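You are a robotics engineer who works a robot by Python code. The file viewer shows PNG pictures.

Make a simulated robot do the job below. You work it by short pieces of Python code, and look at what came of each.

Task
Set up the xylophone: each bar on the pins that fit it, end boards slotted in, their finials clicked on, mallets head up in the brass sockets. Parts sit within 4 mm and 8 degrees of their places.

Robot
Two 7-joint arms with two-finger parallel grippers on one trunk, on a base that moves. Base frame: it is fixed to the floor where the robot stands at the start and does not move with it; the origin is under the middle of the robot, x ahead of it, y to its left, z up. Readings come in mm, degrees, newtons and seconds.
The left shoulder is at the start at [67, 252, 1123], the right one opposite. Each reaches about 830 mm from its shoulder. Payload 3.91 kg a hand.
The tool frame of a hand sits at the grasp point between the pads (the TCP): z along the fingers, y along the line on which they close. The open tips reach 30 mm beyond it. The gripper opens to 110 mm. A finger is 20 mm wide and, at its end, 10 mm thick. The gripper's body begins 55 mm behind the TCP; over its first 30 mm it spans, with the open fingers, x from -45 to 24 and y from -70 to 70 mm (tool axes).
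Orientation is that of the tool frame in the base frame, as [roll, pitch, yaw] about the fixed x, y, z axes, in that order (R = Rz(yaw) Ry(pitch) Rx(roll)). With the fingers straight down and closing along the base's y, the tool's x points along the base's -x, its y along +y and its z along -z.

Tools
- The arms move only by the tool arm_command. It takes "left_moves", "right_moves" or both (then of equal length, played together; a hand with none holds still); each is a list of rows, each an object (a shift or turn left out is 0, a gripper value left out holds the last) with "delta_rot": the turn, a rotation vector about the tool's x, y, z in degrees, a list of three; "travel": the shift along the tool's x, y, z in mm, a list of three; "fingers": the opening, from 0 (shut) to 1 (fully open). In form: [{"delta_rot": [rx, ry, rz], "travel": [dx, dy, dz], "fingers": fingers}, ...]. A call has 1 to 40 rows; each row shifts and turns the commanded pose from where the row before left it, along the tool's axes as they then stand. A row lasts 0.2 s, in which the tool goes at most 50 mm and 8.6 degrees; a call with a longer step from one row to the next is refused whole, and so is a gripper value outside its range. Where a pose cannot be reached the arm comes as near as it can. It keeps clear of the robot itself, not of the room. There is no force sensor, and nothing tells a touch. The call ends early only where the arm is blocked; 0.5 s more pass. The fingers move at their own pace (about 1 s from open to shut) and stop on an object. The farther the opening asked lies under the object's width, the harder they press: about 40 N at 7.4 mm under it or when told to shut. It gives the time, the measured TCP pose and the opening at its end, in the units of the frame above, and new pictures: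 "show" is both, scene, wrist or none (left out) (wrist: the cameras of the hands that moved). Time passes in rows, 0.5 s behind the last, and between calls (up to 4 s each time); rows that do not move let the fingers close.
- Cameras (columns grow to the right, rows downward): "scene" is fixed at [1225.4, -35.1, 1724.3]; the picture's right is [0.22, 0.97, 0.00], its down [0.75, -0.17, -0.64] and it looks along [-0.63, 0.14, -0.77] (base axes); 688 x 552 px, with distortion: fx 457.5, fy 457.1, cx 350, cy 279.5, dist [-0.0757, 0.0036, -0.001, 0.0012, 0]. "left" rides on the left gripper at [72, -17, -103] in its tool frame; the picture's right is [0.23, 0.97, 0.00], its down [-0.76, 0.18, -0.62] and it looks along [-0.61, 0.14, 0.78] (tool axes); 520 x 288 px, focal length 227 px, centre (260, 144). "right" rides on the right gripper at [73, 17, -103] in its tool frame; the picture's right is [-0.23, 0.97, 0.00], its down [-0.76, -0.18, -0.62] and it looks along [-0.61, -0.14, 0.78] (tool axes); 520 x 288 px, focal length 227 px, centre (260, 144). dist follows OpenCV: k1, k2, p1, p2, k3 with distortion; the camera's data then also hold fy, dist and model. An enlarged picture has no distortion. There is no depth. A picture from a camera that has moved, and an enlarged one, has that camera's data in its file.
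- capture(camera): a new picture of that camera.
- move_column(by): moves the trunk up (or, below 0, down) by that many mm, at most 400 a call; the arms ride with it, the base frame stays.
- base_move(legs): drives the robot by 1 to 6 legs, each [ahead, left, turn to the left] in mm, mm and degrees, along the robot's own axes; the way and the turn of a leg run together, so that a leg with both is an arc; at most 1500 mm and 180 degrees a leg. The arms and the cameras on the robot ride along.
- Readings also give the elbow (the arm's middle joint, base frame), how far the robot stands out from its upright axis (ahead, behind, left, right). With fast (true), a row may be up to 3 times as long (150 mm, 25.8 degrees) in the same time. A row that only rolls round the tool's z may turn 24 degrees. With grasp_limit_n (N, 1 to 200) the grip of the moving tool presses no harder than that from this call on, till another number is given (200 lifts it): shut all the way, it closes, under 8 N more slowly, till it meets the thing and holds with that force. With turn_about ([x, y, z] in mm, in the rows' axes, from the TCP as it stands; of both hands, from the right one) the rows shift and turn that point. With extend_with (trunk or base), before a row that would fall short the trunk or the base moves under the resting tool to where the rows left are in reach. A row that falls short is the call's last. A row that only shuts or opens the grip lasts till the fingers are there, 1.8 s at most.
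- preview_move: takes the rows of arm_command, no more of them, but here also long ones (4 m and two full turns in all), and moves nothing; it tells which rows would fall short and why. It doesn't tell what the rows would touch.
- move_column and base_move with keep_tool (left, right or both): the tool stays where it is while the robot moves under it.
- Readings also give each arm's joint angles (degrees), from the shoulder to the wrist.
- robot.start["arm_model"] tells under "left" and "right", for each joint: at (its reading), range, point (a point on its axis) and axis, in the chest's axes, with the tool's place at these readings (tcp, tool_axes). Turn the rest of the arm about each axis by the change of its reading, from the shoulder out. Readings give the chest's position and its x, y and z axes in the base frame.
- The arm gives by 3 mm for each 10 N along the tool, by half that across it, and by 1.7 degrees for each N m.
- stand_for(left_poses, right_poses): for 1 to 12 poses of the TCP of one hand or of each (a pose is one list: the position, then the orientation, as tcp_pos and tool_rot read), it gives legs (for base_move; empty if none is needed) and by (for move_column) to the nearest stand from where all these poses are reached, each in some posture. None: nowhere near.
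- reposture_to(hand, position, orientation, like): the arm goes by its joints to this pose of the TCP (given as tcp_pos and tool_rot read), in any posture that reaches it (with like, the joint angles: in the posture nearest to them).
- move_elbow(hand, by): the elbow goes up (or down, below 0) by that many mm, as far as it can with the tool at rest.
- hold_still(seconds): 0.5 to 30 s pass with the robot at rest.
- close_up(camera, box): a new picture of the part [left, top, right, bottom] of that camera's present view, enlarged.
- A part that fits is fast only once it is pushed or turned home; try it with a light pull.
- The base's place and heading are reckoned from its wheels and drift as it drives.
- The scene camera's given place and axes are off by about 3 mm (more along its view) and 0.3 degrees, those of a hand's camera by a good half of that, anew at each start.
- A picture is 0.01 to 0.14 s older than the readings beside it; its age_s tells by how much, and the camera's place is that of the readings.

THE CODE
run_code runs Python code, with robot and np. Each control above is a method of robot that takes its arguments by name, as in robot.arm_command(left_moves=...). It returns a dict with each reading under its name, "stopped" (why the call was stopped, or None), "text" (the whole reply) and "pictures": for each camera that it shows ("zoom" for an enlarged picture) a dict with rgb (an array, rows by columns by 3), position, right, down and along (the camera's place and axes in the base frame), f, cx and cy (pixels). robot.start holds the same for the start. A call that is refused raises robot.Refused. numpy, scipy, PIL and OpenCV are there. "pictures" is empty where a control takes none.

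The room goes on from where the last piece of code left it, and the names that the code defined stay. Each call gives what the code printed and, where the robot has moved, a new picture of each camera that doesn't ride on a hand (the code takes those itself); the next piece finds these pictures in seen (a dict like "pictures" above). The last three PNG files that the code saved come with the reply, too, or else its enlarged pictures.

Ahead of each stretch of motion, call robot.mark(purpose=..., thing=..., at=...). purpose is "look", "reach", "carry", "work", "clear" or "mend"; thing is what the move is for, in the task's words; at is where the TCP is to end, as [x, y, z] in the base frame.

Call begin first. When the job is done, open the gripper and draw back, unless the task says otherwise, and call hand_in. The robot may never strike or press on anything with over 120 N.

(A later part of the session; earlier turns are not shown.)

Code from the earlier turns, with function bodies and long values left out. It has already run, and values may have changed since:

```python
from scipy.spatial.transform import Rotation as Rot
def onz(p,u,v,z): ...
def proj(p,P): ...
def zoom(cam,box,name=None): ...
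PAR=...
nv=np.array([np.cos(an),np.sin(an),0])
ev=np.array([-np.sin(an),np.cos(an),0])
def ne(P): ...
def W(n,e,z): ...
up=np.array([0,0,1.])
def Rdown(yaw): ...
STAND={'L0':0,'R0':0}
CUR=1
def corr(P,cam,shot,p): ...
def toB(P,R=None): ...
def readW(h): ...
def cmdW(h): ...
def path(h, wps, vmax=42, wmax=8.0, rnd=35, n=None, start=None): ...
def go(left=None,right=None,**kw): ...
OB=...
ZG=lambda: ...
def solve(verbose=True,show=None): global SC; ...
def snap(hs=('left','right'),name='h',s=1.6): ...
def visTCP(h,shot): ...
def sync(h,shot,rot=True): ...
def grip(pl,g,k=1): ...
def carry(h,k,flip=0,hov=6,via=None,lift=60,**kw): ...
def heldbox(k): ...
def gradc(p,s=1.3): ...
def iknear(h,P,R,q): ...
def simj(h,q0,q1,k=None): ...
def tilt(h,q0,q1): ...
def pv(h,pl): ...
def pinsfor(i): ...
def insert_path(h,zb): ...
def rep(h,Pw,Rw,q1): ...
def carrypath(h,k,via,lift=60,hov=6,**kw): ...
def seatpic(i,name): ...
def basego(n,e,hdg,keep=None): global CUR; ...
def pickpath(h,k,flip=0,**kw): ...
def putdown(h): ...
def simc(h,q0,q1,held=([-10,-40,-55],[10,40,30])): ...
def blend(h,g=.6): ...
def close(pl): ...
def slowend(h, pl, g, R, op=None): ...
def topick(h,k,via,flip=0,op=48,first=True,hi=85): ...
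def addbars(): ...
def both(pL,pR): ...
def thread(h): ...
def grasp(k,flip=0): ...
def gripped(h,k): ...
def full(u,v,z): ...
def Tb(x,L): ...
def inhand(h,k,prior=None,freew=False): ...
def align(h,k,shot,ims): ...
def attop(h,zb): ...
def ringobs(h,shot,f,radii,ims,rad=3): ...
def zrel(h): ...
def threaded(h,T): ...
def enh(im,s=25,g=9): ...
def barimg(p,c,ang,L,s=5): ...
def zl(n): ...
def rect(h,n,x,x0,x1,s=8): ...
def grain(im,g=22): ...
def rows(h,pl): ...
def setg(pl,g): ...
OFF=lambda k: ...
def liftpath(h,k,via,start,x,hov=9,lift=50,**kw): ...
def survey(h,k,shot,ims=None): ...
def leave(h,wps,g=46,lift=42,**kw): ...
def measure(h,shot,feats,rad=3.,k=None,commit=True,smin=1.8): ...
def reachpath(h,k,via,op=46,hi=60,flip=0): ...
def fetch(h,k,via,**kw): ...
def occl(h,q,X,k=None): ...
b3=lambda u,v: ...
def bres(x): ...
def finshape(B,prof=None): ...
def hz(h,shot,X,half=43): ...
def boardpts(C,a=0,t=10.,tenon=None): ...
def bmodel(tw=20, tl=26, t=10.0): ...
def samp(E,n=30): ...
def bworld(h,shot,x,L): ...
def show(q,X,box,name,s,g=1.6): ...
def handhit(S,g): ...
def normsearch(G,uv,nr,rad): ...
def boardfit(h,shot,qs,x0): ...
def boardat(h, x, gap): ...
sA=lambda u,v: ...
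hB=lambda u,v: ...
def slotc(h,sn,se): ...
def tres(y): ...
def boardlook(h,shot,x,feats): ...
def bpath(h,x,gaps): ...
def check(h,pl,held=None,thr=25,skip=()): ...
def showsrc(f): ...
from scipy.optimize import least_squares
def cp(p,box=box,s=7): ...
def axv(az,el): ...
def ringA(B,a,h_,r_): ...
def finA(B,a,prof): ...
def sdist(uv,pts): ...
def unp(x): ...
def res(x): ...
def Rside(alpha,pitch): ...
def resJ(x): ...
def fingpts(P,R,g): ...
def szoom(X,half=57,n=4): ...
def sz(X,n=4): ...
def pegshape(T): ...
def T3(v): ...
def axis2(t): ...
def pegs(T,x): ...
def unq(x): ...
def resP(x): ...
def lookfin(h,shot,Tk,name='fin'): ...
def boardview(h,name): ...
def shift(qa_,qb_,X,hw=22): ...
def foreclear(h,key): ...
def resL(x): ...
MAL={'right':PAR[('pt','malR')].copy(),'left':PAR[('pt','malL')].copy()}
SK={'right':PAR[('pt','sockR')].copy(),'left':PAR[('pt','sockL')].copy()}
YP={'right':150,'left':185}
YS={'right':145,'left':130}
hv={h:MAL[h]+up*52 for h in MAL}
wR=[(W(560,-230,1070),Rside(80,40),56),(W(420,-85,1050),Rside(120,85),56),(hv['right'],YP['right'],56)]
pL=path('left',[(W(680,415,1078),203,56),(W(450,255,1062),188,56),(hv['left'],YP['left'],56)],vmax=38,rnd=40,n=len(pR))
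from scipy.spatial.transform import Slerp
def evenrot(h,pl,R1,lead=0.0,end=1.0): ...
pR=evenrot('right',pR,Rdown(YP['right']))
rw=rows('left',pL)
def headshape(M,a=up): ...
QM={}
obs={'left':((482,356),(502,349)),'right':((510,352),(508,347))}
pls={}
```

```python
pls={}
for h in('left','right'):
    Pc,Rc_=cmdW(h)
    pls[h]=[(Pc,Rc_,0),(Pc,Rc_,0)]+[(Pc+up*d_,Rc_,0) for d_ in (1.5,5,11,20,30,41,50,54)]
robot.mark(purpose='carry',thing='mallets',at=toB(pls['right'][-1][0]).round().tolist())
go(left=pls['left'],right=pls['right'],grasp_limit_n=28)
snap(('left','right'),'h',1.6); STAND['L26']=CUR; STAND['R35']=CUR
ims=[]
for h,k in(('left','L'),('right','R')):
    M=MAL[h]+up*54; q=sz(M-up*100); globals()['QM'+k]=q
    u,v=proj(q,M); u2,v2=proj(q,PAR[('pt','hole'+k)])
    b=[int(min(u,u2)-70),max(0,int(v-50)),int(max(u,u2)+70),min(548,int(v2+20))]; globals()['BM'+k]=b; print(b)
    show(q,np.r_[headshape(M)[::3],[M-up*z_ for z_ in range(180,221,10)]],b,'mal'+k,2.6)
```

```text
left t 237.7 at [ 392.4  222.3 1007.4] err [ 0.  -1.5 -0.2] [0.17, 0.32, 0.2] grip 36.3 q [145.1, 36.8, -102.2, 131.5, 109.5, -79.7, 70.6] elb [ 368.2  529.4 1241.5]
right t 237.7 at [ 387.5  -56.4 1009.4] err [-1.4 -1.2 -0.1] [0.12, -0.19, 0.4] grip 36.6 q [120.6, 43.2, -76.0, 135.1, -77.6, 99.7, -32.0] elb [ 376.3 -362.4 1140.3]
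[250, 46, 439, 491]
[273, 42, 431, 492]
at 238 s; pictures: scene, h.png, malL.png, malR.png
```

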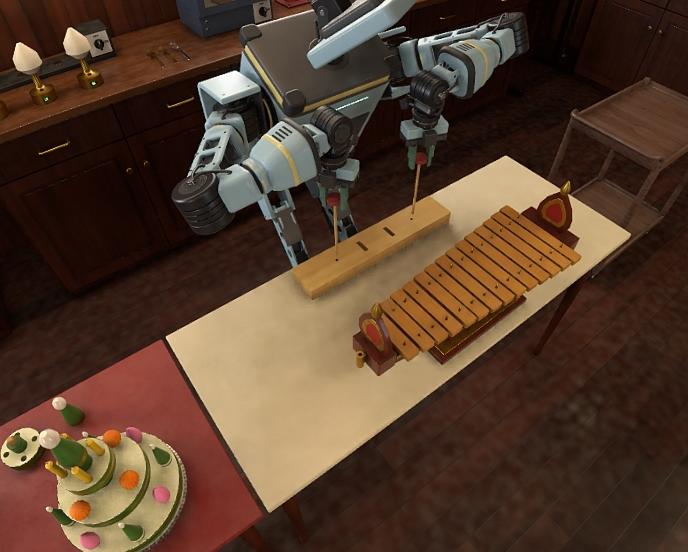

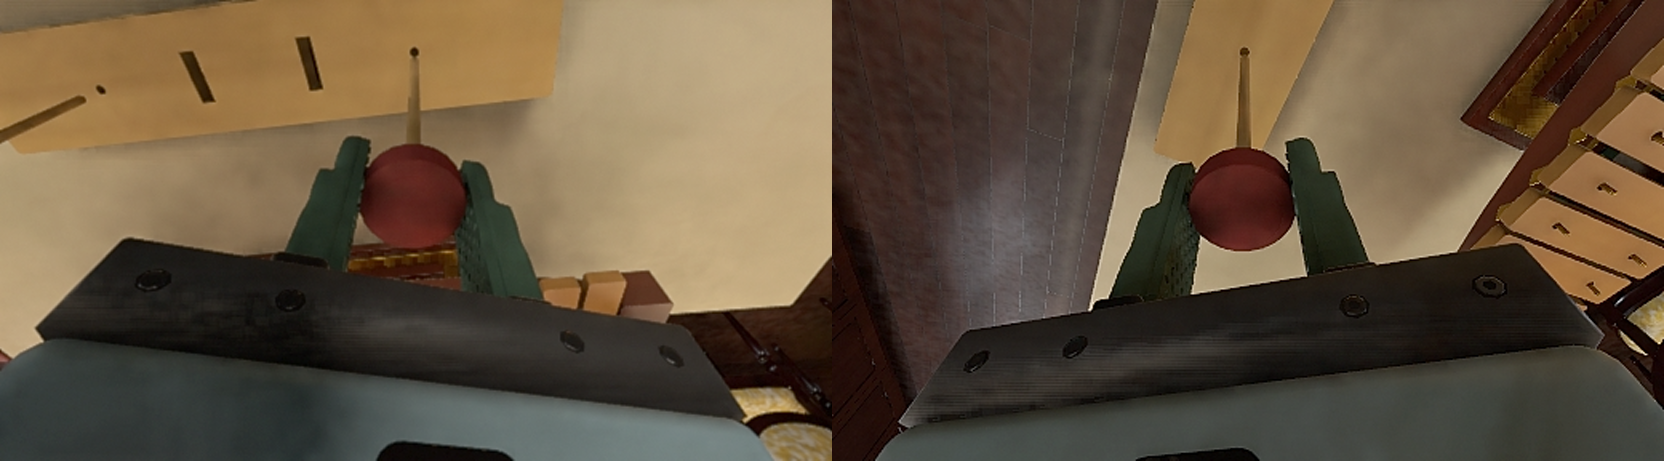

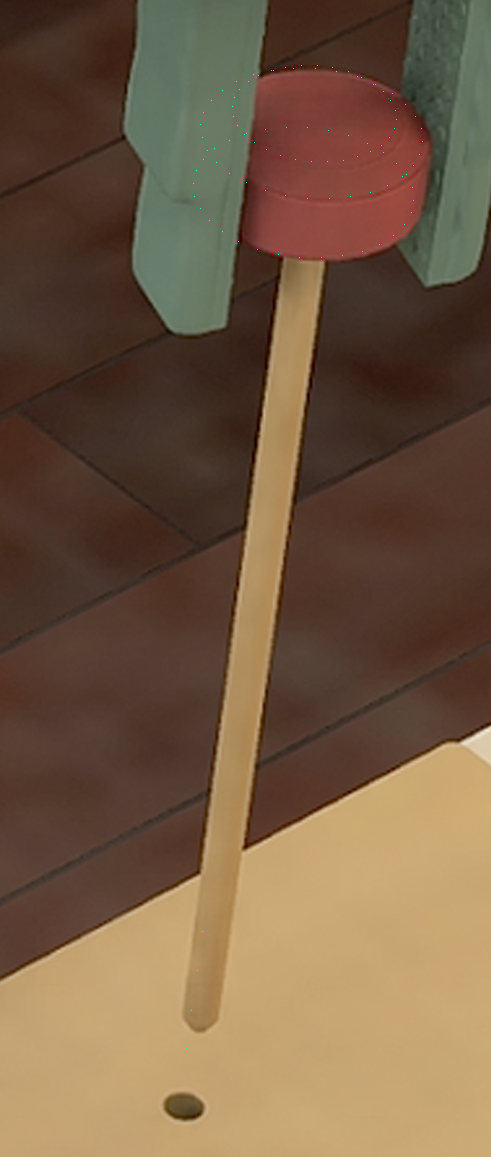

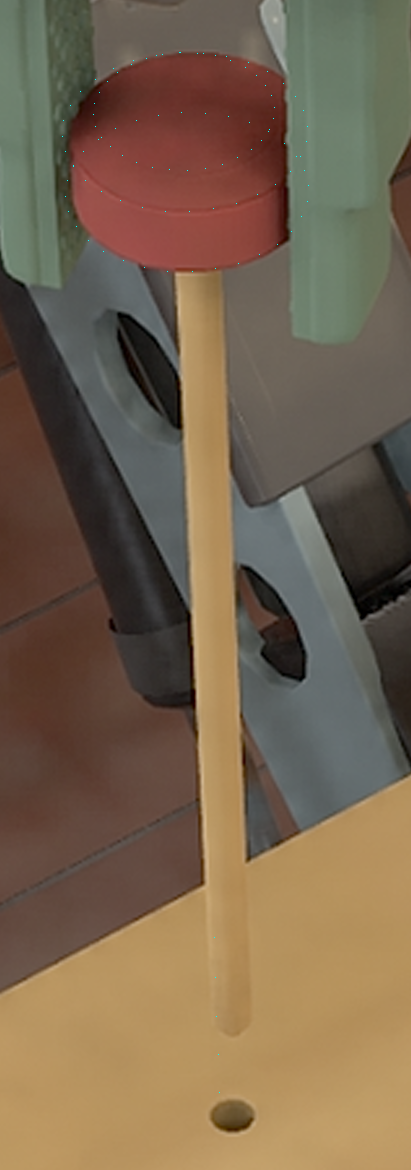

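```python
OB.pop('malR',None); OB.pop('malL',None)
for h in('left','right'): blend(h,0.6)
hs={h:SK[h]+up*(16+208) for h in SK}
wR=[(W(450,-105,1058),149,0),(W(590,-232,1104),146,0),(hs['right'],YS['right'],0)]
wL=[(W(450,295,1058),170,0),(W(585,474,1104),138,0),(hs['left'],YS['left'],0)]
n=max(len(path('right',wR,vmax=28,rnd=70)),len(path('left',wL,vmax=28,wmax=5,rnd=70)))
pR=path('right',wR,vmax=28,rnd=70,n=n); pL=path('left',wL,vmax=28,wmax=5,rnd=70,n=n)
for h,pl in(('right',pR),('left',pL)):
    check(h,pl,held=(0,208)); print(pv(h,pl))
    rw=rows(h,pl); print(max(np.linalg.norm(a['delta_rot']) for a in rw),max(np.linalg.norm(a['travel']) for a in rw))
    mn={}
    for p_,R_,g_ in pl:
        S=np.array([p_+R_[:,2]*t for t in np.arange(0,209,4)])
        for k,X in OB.items():
            dd=np.linalg.norm(S[:,None]-X[None],axis=2).min(); mn[k]=min(mn.get(k,999),round(dd))
    print(mn)
```

```text
right 22 rows; margin 9 q [ 141.2   24.7 -112.9   39.8  -67.    98.1 -107.2] elbow [ 407.7 -266.6 1233.2] close: {('holder', 'held'): (25, 0), ('bars', 'held'): (0, 6), ('pins', 'held'): (0, 8), ('blkR', 'held'): (14, 12), ('ebR', 'held'): (0, 14), ('finR', 'held'): (0, 15), ('socks', 'held'): (16, 20)}
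every row is in reach
0.38290026116470594 24.82636133226132
{'holder': 25, 'blkR': 22, 'blkL': 516, 'socks': 17, 'pins': 90, 'bars': 73, 'ebR': 34, 'ebL': 553, 'finR': 27, 'finL': 571}
left 22 rows; margin 6 q [ 141.9   24.6 -120.4   32.8  118.1  -97.7  -70.9] elbow [ 404.5  466.4 1233.1] close: {('holder', 'held'): (23, 0), ('blkL', 'held'): (13, 10), ('socks', 'held'): (16, 20)}
every row is in reach
3.8579943040393414 27.14731099022516
{'holder': 25, 'blkR': 465, 'blkL': 24, 'socks': 17, 'pins': 90, 'bars': 44, 'ebR': 486, 'ebL': 34, 'finR': 507, 'finL': 28}
at 238 s; pictures: scene
```

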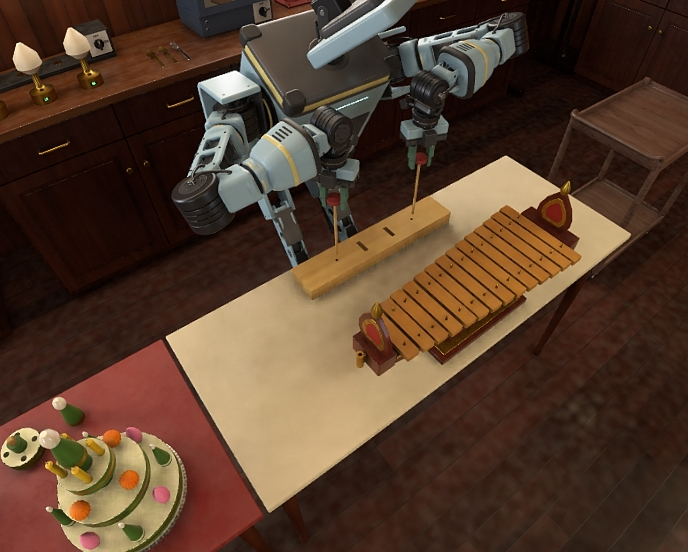

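```python
robot.mark(purpose='carry',thing='mallets',at=toB(hs['right']).round().tolist())
both(pL,pR)
snap(('left','right'),'h',1.6); STAND['L27']=CUR; STAND['R36']=CUR
QK={};BK={}
for h,s_ in(('left','L27'),('right','R36')):
    QK[h]=corr(PAR,h,s_,hz(h,s_,SK[h]+up*10,half=43))
    u,v=proj(QK[h],SK[h]); BK[h]=[int(u-65),int(v-65),int(u+65),int(v+105)]; print(BK[h])
    show(QK[h],np.r_[ringA(SK[h],up,0,4.25),ringA(SK[h],up,0,8.5)][::3],BK[h],'k'+h[0],6)
```

```text
every row is in reach
left t 242.7 at [ 708.1  470.7 1098.1] err [ 0.1 -0.4 -0.3] [0.14, -0.01, -0.2] grip 35.8 q [136.9, 26.1, -99.6, 32.3, 99.9, -103.4, -69.5] elb [ 410.   468.3 1213.2]
right t 242.7 at [ 707.5 -227.8 1097.5] err [-1.1 -1.2 -0.6] [-0.2, -0.11, 0.0] grip 36.6 q [135.2, 26.3, -92.9, 40.5, -83.8, 104.4, -105.2] elb [ 414.2 -274.2 1207.4]
[199, 67, 329, 237]
[199, 71, 329, 241]
at 243 s; pictures: scene, h.png, kl.png, kr.png
```

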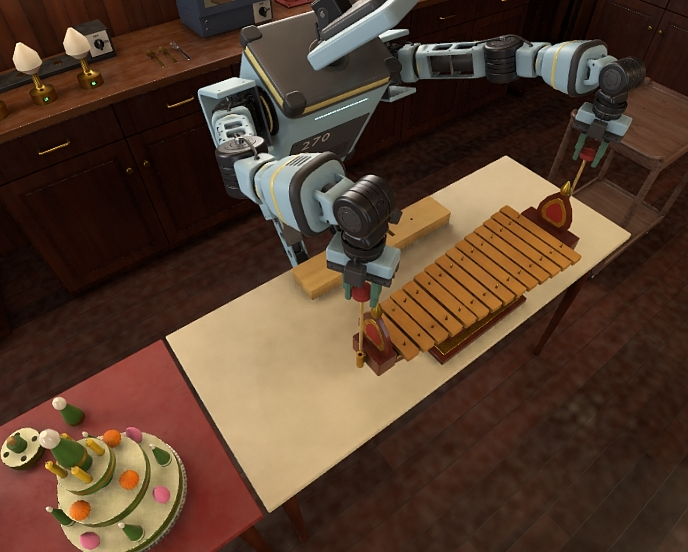

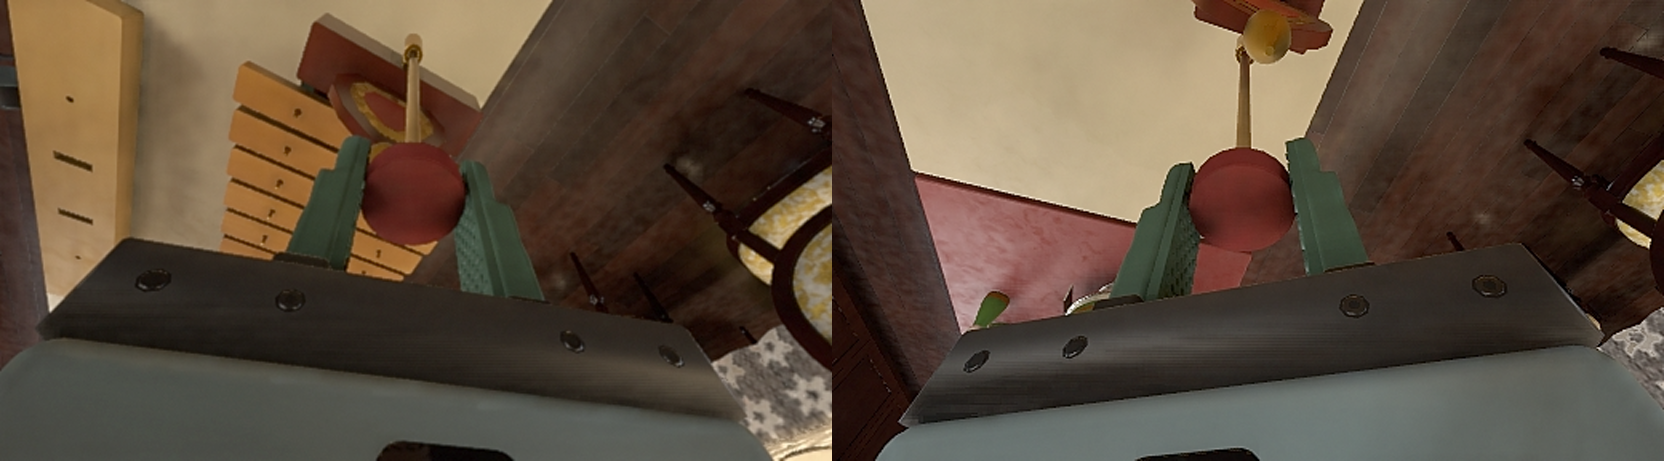

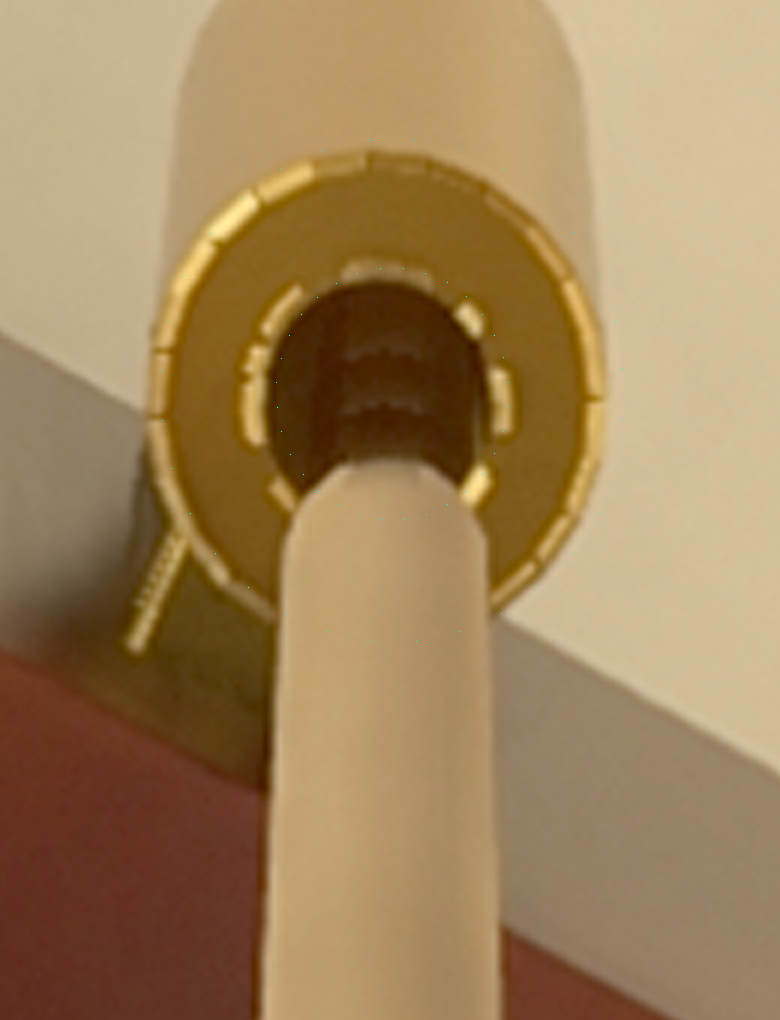

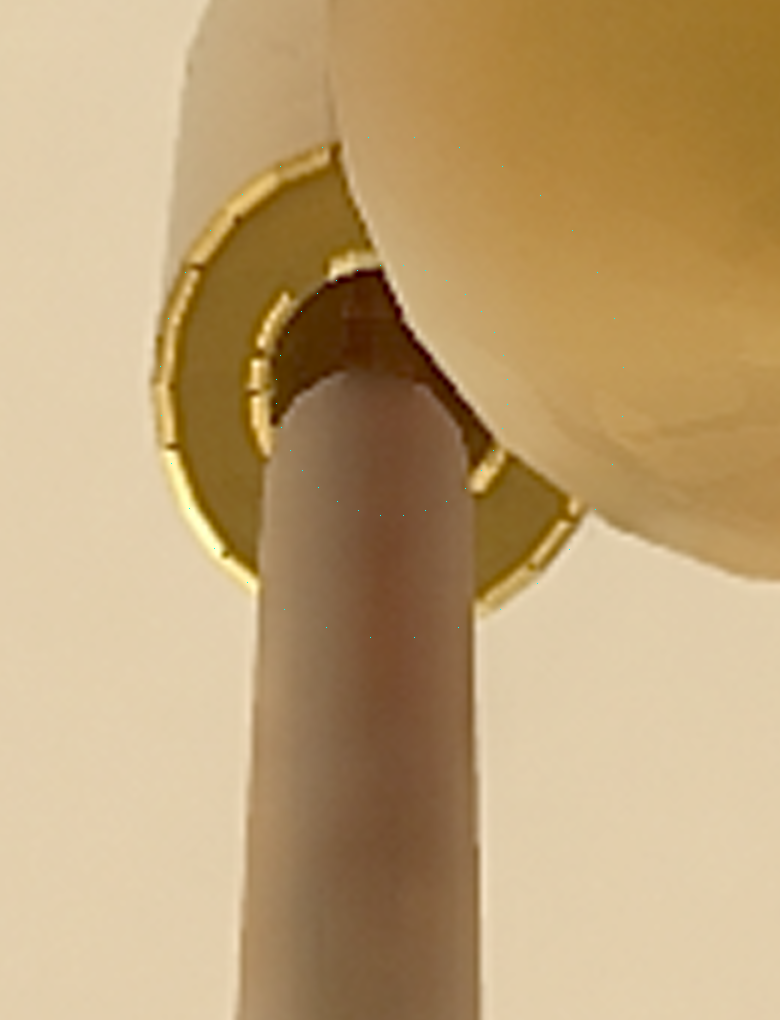

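```python
QSK=sz(SK['right']+up*20); u,v=proj(QSK,SK['right']); BSK=[int(u-50),int(v-80),int(u+50),int(v+40)]; print(BSK)
show(QSK,np.r_[ringA(SK['right'],up,0,4.25),ringA(SK['right'],up,0,8.5)][::3],BSK,'ks',8)
QHD={};BHD={};QHH={};ims=[]
for h,s_ in(('left','L27'),('right','R36')):
    P,R=readW(h); M=P-up*2.5
    QHD[h]=sz(M-up*20); u,v=proj(QHD[h],M); BHD[h]=[int(u-90),int(v-60),int(u+90),int(v+200 if h=='left' else v+110)]; print(BHD[h])
    show(QHD[h],np.r_[headshape(M)[::2],[M-up*z_ for z_ in range(20,200,5)]],BHD[h],'hd'+h[0],4.2)
```

```text
[295, 222, 395, 342]
[273, 175, 453, 435]
[256, 172, 436, 342]
at 243 s; pictures: ks.png, hdl.png, hdr.png
```

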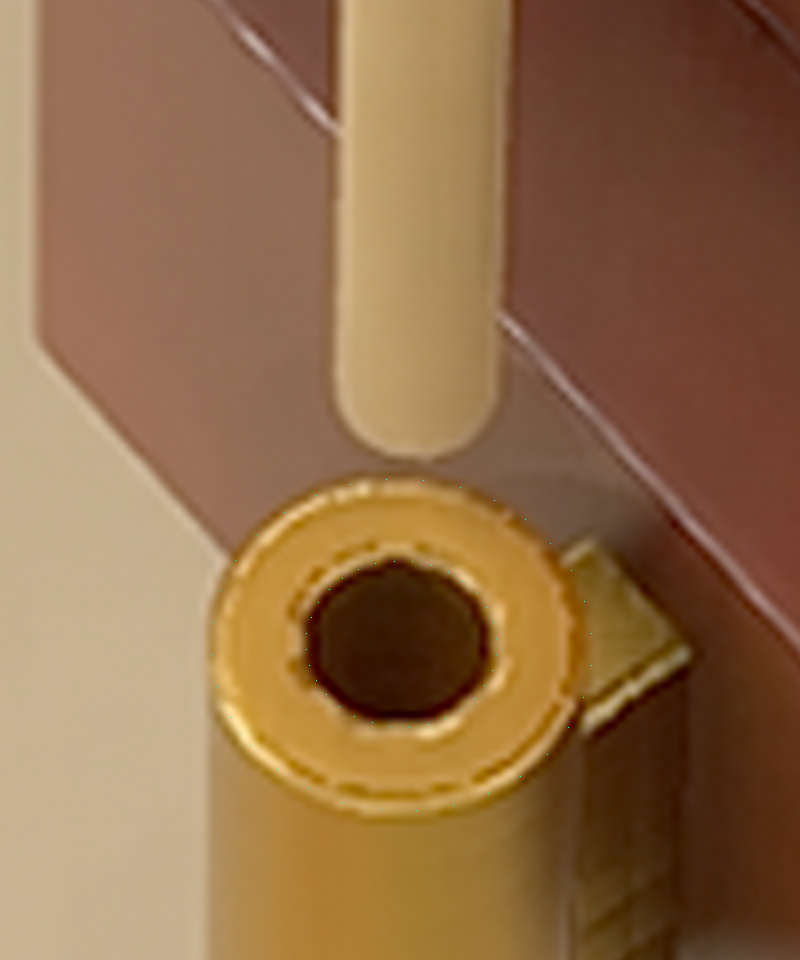

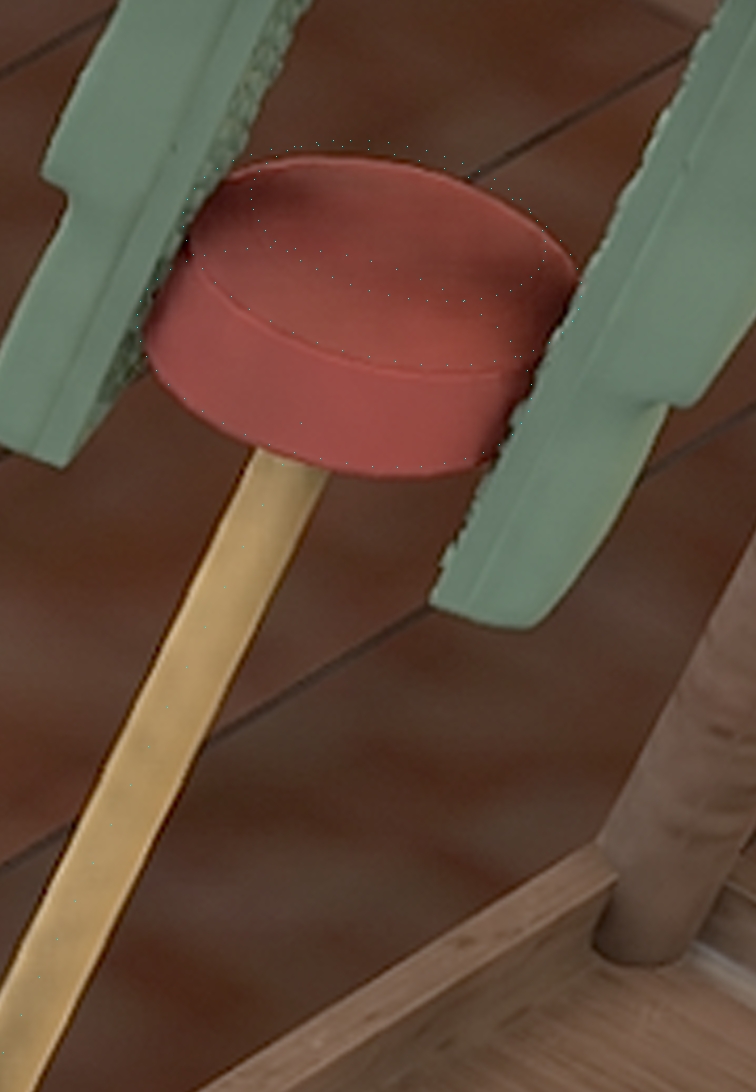

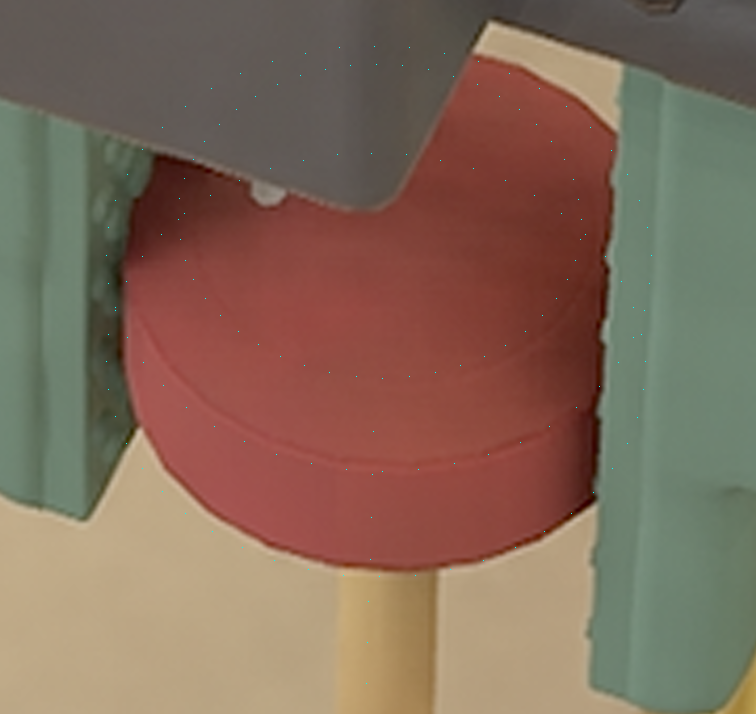

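```python
def rel(q,pe,pk,K,b,s):  # picture residual for the end point E, with the socket's own picture offset taken out
    e_,k_=cp([pe,pk],b,s); off=k_-proj(q,K)
    return lambda E: proj(q,E)+off-e_
f1=rel(QK['right'],(367,474),(382,383),SK['right'],BK['right'],6); f2=rel(QSK,(418,388),(398,642),SK['right'],BSK,8)
rr=least_squares(lambda x:np.r_[f1(SK['right']+T3(x)),f2(SK['right']+T3(x))],[0,0,18]); print('right',rr.x.round(2),rr.fun.round(2))
ER=rr.x
f3=rel(QK['left'],(385,565),(378,391),SK['left'],BK['left'],6)
zL=ER[2]-0.4-0.3
rl=least_squares(lambda x:f3(SK['left']+T3([x[0],x[1],zL])),[0,0]); print('left',rl.x.round(2),zL)
EL=np.r_[rl.x,zL]
for h,E in(('left',EL),('right',ER)):
    P,R=readW(h); print(h,'TCP - end',(ne(P)-ne(SK[h])-E).round(1))
```

```text
right [-0.8  1.3 19.1] [ 0.1 -0.  -0.2 -0. ]
left [ 1.  -1.2] 18.421748077590532
left TCP - end [ -0.8   0.8 205.3]
right TCP - end [ -0.3  -2.5 204.3]
at 243 s; pictures: none, as the robot has not moved
```

```python
pls={}
for h,E in(('left',EL),('right',ER)):
    Pc,Rc_=cmdW(h); dxy=T3((-E[0],-E[1],0)); dz=-(E[2]-4.5)
    pls[h]=[(Pc+dxy*k+up*dz*f,Rc_,0) for k,f in[(.4,.15),(.9,.5),(1,.85),(1,1)]]
robot.mark(purpose='carry',thing='mallets',at=toB(pls['right'][-1][0]).round().tolist())
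go(left=pls['left'],right=pls['right'])
snap(('left','right'),'h',1); STAND['L28']=CUR; STAND['R37']=CUR
for h,s_ in(('left','L28'),('right','R37')):
    QK[h]=corr(PAR,h,s_,hz(h,s_,SK[h]+up*10,half=43))
    u,v=proj(QK[h],SK[h]); BK[h]=[int(u-65),int(v-65),int(u+65),int(v+75)]; print(BK[h])
    show(QK[h],np.array([SK[h]]),BK[h],'k'+h[0],6)
QSK=sz(SK['right']+up*20); show(QSK,np.array([SK['right']]),BSK,'ks',8)
```

```text
left t 243.8 at [ 707.8  471.1 1084.8] err [ 0.8 -1.1  0.3] [0.14, -0.01, -0.2] grip 35.8 q [135.8, 27.8, -99.2, 35.4, 99.6, -102.0, -68.0] elb [ 406.8  479.9 1206.1]
right t 243.8 at [ 709.3 -228.2 1082. ] err [-0.1 -0.2 -1.4] [-0.25, -0.19, 0.0] grip 36.6 q [133.9, 27.2, -93.0, 42.1, -84.0, 103.0, -104.6] elb [ 412.8 -281.4 1199.8]
[200, 69, 330, 209]
[199, 71, 329, 211]
at 244 s; pictures: scene, kl.png, kr.png, ks.png
```

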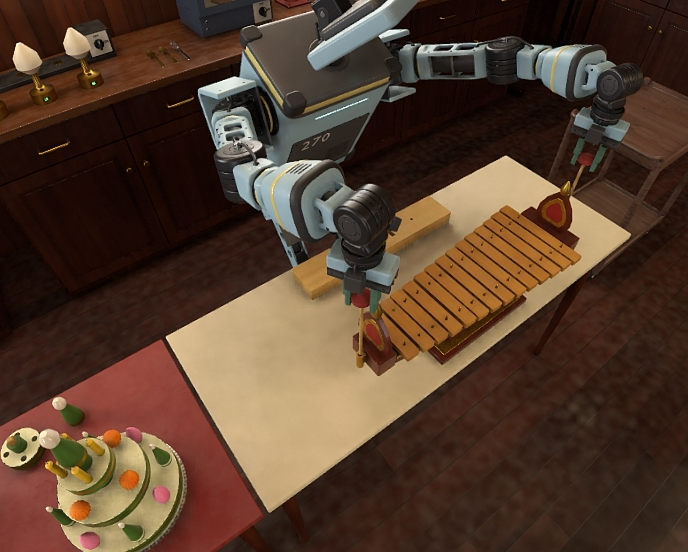

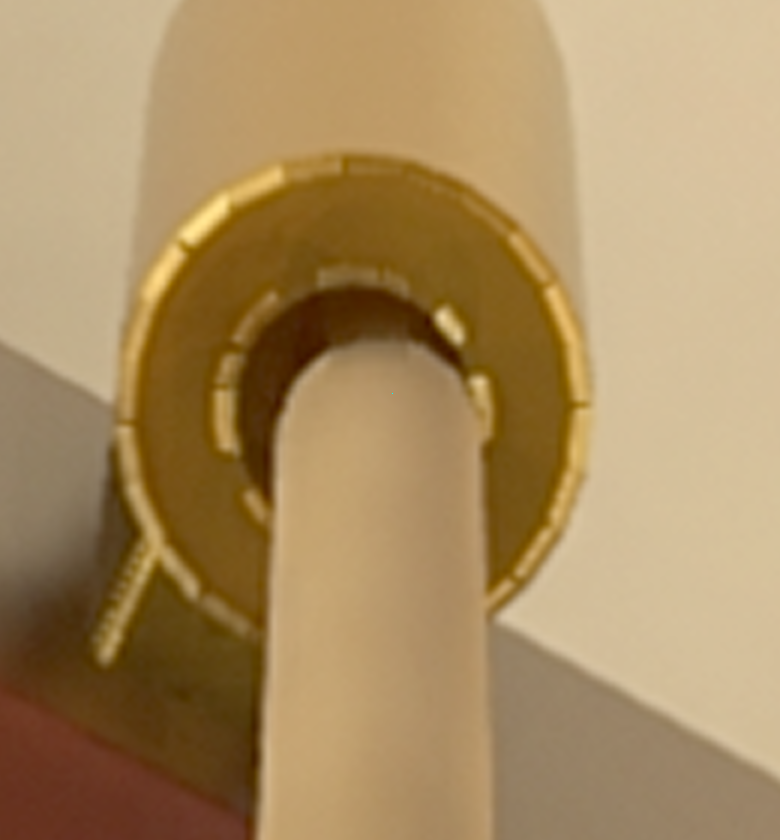

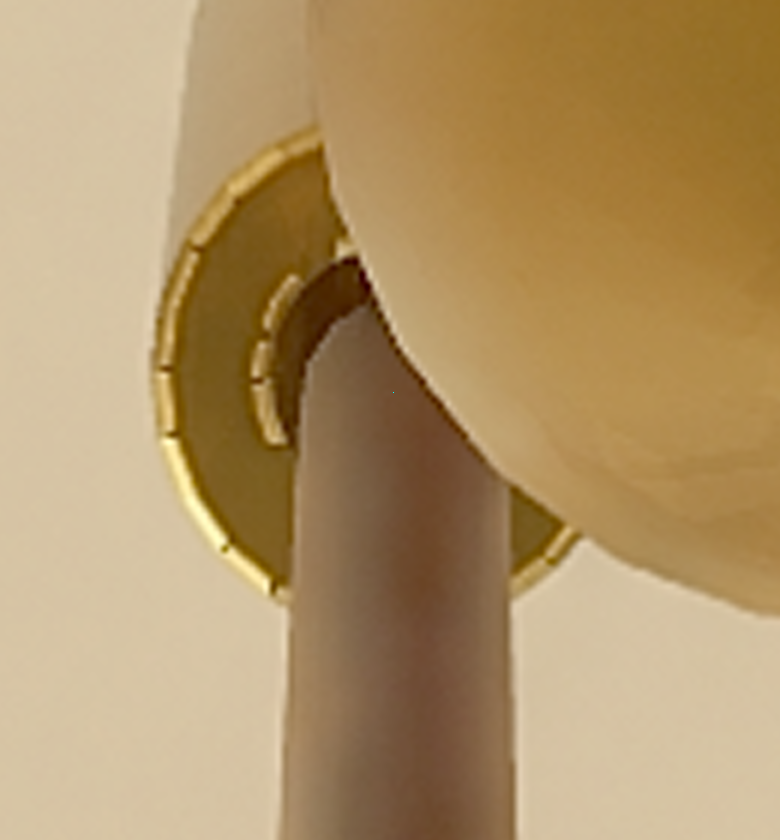

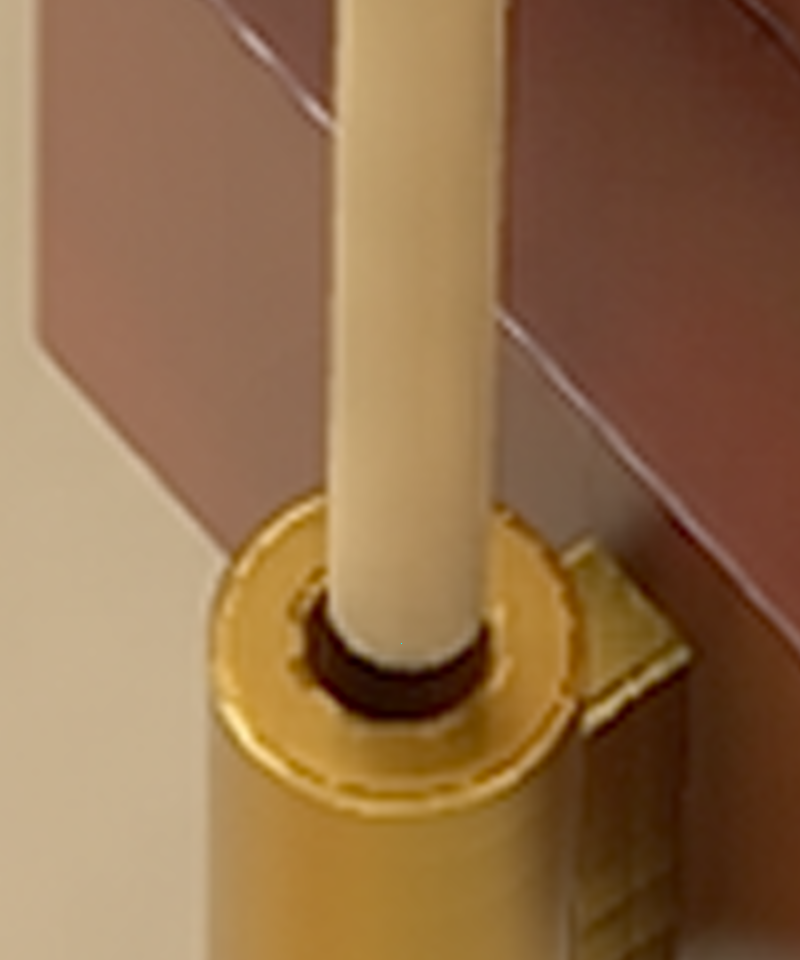

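```python
f1=rel(QK['right'],(404,403),(388,374),SK['right'],BK['right'],6); f2=rel(QSK,(408,599),(398,642),SK['right'],BSK,8)
rr=least_squares(lambda x:np.r_[f1(SK['right']+T3(x)),f2(SK['right']+T3(x))],[0,0,4]); print('right',rr.x.round(2),rr.fun.round(2))
ER=np.r_[least_squares(lambda x:np.r_[f1(SK['right']+T3([x[0],x[1],4.2])),f2(SK['right']+T3([x[0],x[1],4.2]))],[0,0]).x,4.2]
f3=rel(QK['left'],(380,444),(355,402),SK['left'],BK['left'],6)
EL=np.r_[least_squares(lambda x:f3(SK['left']+T3([x[0],x[1],4.5])),[0,0]).x,4.5]; print(ER.round(2),EL.round(2))
pls={}
for h,E in(('left',EL),('right',ER)):
    Pc,Rc_=cmdW(h); dxy=T3((-E[0],-E[1],0))*0.9
    pls[h]=[(Pc+dxy+up*z_,Rc_,0) for z_ in(-0.6,-2.2,-5,-9,-13)]
robot.mark(purpose='carry',thing='mallets',at=toB(pls['right'][-1][0]-up*30).round().tolist())
go(left=pls['left'],right=pls['right'])
snap(('left','right'),'h',1); STAND['L29']=CUR; STAND['R38']=CUR
for h,s_ in(('left','L29'),('right','R38')):
    QK[h]=corr(PAR,h,s_,hz(h,s_,SK[h]+up*10,half=43))
    u,v=proj(QK[h],SK[h]); BK[h]=[int(u-65),int(v-65),int(u+65),int(v+75)]
    show(QK[h],np.array([SK[h]]),BK[h],'k'+h[0],4)
QSK=sz(SK['right']+up*20); show(QSK,np.array([SK['right']-up*z_+(nv*0.77-ev*0.64)*8.5 for z_ in (0,10,20,30,40,45,50)]),[BSK[0],BSK[1]+30,BSK[2],BSK[3]+70],'ks',5)
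```

```text
right [0.5 0.2 4.2] [-0.1  0.1  0.3  0.1]
[0.5 0.2 4.2] [0.9 0.1 4.5]
left t 245.2 at [ 706.7  472.6 1070.9] err [ 0.5  0.5 -0.6] [0.06, -0.08, -0.2] grip 35.8 q [134.7, 29.6, -98.7, 38.9, 99.4, -100.7, -66.3] elb [ 402.9  489.1 1199.9]
right t 245.2 at [ 707.5 -228.8 1070.3] err [-1.5 -0.7 -0.1] [-0.2, -0.11, 0.0] grip 36.6 q [132.8, 28.5, -92.9, 44.4, -84.1, 101.8, -103.6] elb [ 411.2 -285.1 1192.4]
at 245 s; pictures: scene, kl.png, kr.png, ks.png
```

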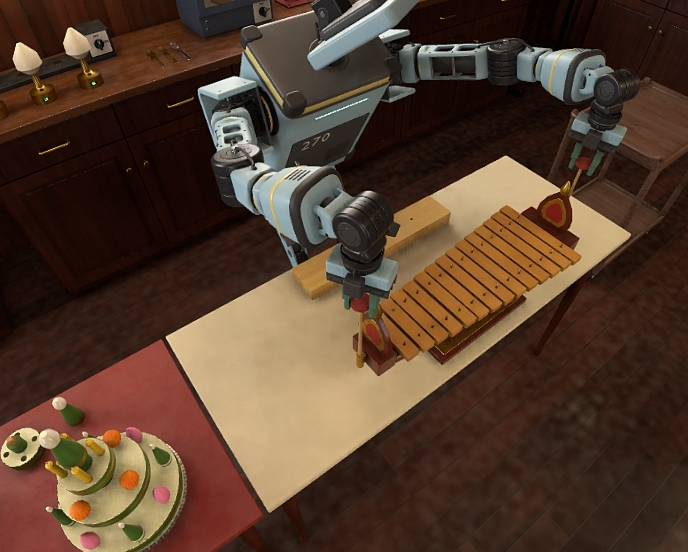

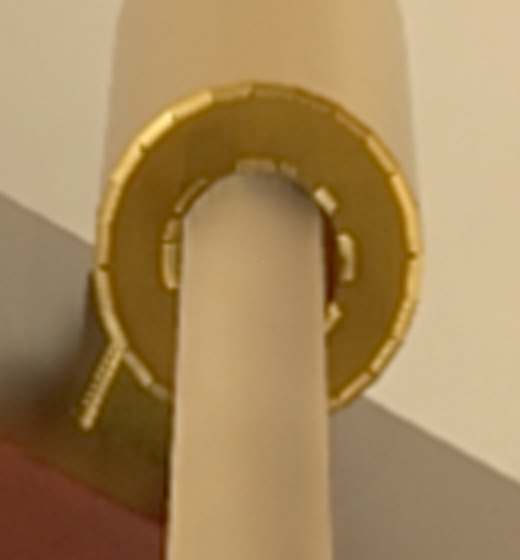

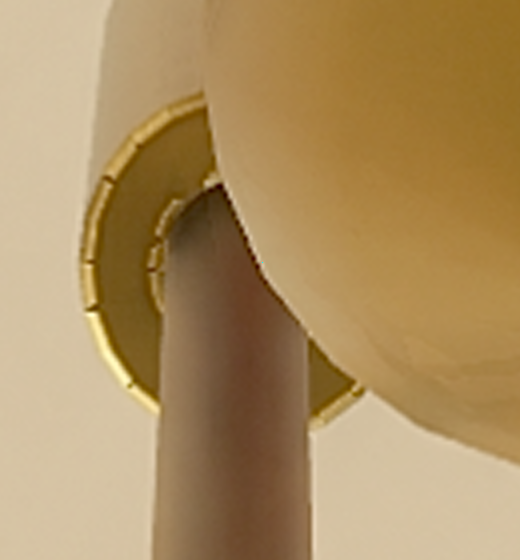

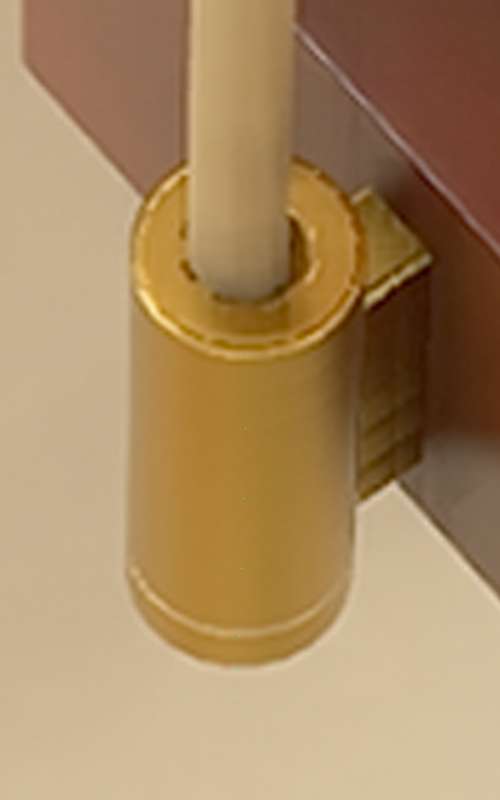

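```python
pls={}
for h,k in(('left',0.4),('right',0.5)):
    Pc,Rc_=cmdW(h); rgt=np.array(QK[h]['right'],float); rgt[2]=0
    pls[h]=[(Pc+rgt*k+up*z_,Rc_,0) for z_ in(-2.5,-8,-15,-21.5,-26,-29,-30.6)]
    check(h,pls[h])
robot.mark(purpose='carry',thing='mallets',at=toB(pls['right'][-1][0]).round().tolist())
go(left=pls['left'],right=pls['right'])
snap(('left','right'),'h',1.6)
QHD2={}
for h in('left','right'):
    P,R=readW(h); M=SK[h]+up*(-40+205)
    QHD2[h]=sz(M-up*20); u,v=proj(QHD2[h],M); BHD[h]=[int(u-110),int(v-70),int(u+110),int(v+150)]; print(BHD[h])
    show(QHD2[h],headshape(M)[96::2],BHD[h],'hd'+h[0],4)
```

```text
left 7 rows; margin 16 q [ 133.4   31.6 -102.2   43.1  101.8  -96.4  -64.4] elbow [ 402.   499.6 1190.4] close: {('finL', 'fing'): (21, 6)}
right 7 rows; margin 14 q [ 130.9   29.8  -95.1   47.4  -82.8   98.2 -102.1] elbow [ 411.7 -293.1 1182.4] close: {('finR', 'fing'): (17, 6)}
left t 246.8 at [ 705.2  472.  1042.5] err [-1.3 -0.3  1.6] [0.21, -0.09, -0.2] grip 35.8 q [132.9, 31.5, -100.8, 43.1, 100.6, -96.9, -64.3] elb [ 402.4  498.8 1189.8]
right t 246.8 at [ 708.4 -228.7 1041.9] err [-1.1 -0.7  2.1] [0.05, -0.28, 0.0] grip 36.6 q [130.0, 30.2, -93.0, 47.9, -84.6, 98.8, -102.0] elb [ 410.5 -296.9 1180.6]
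[251, 170, 471, 390]
[237, 167, 457, 387]
at 247 s; pictures: scene, h.png, hdl.png, hdr.png
```

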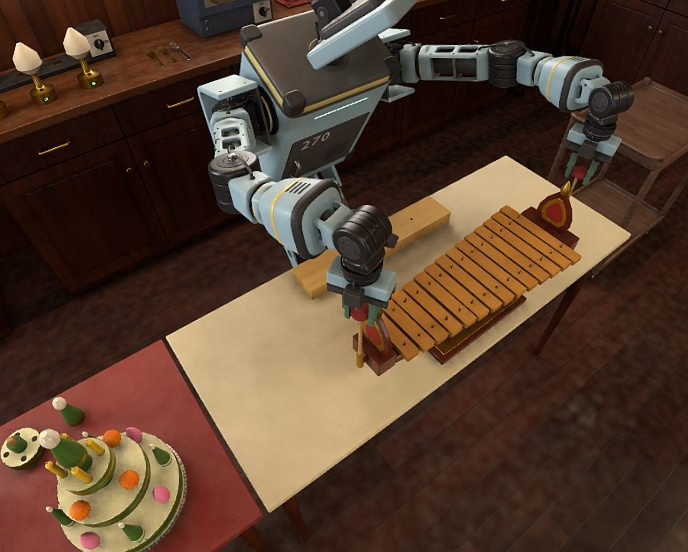

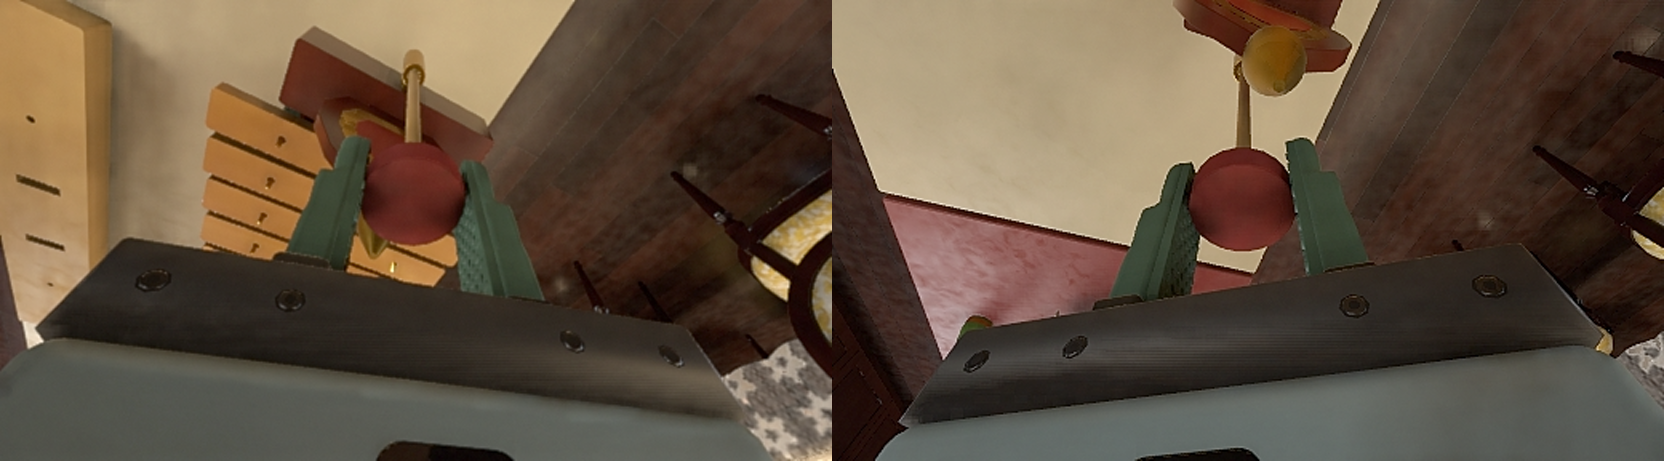

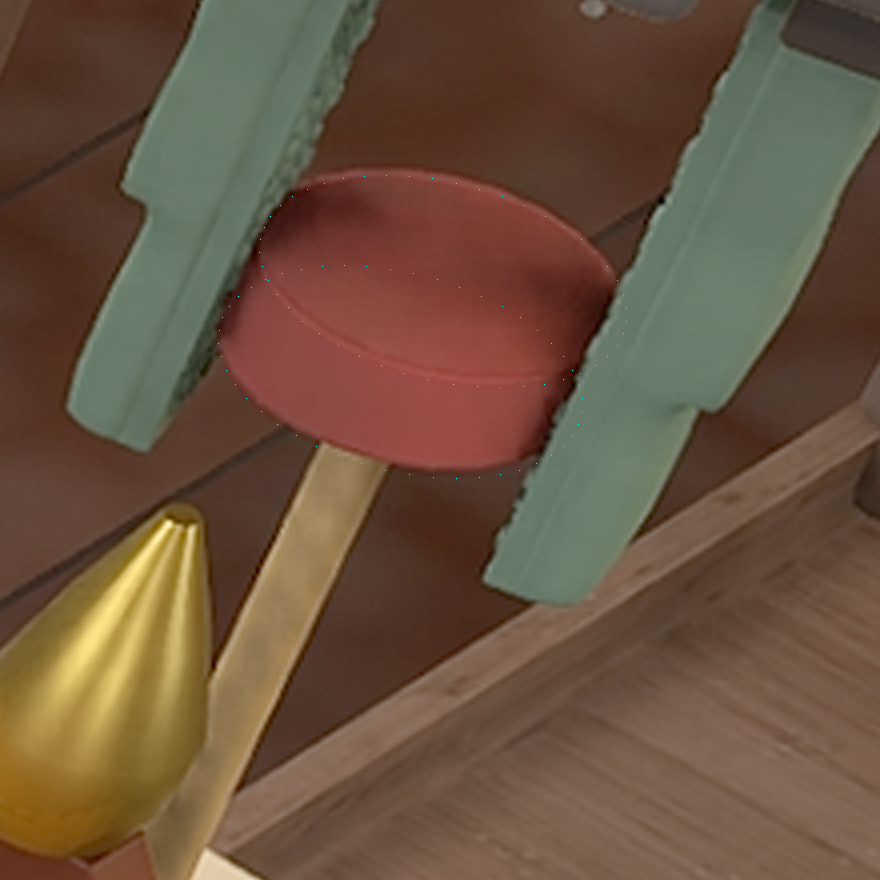

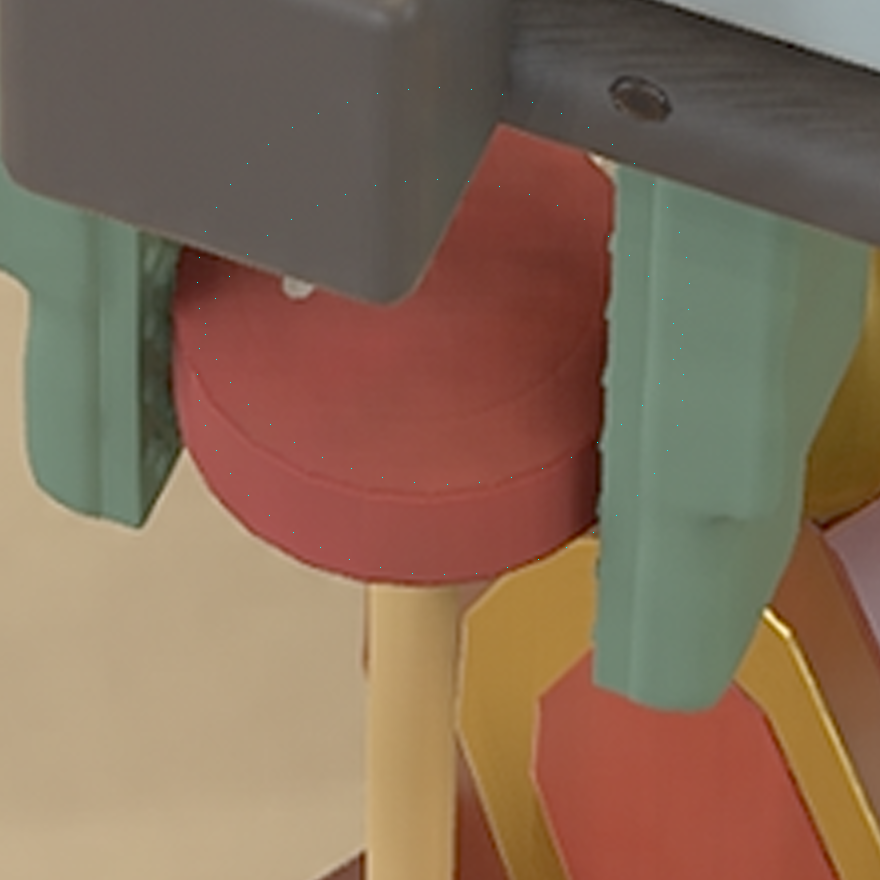

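```python
pls={}
ends={'left':W(520,470,1105),'right':W(520,-280,1105)}
for h in('left','right'):
    Pc,Rc_=cmdW(h)
    a_=[(Pc+up*1.0,Rc_,0),(Pc+up*1.0,Rc_,62)]+[(Pc+up*z_,Rc_,62) for z_ in(6,18,33,46)]
    p0=Pc+up*46; p1=Pc+up*54-nv*10
    a_+=[(p1,Rc_,62)]+[(p1+(ends[h]-p1)*f,Rc_,62) for f in(.13,.31,.5,.69,.85,.95,1)]
    pls[h]=a_[1:]
    check(h,pls[h])
robot.mark(purpose='clear',thing='mallets',at=toB(ends['right']).round().tolist())
both(pls['left'],pls['right'])
snap(('left','right'),'h',1.6)
zoom('scene',[320,160,610,392],'fin')
```

```text
left 13 rows; margin 6 q [ 164.3   58.8 -120.9   99.3  113.4  -96.3  -39.8] elbow [ 255.8  622.6 1249.4] close: {}
right 13 rows; margin 9 q [ 160.6   61.3 -115.4   99.2  -68.9   99.4  -84.5] elbow [ 258.5 -432.  1234.5] close: {('finR', 'fing'): (19, 0)}
every row is in reach
left t 250.3 at [ 520.5  470.2 1106.8] err [0.5 0.2 1.8] [-0.09, -0.21, -0.1] grip 62.3 q [147.3, 61.9, -97.5, 99.2, 106.6, -105.6, -36.7] elb [ 272.7  629.8 1203.3]
right t 250.3 at [ 520.8 -279.7 1103.7] err [ 0.8  0.3 -1.3] [0.02, -0.14, 0.0] grip 61.5 q [141.1, 63.5, -89.3, 99.6, -76.0, 108.9, -81.2] elb [ 274.5 -433.8 1186.7]
at 250 s; pictures: scene, h.png, fin.png
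```

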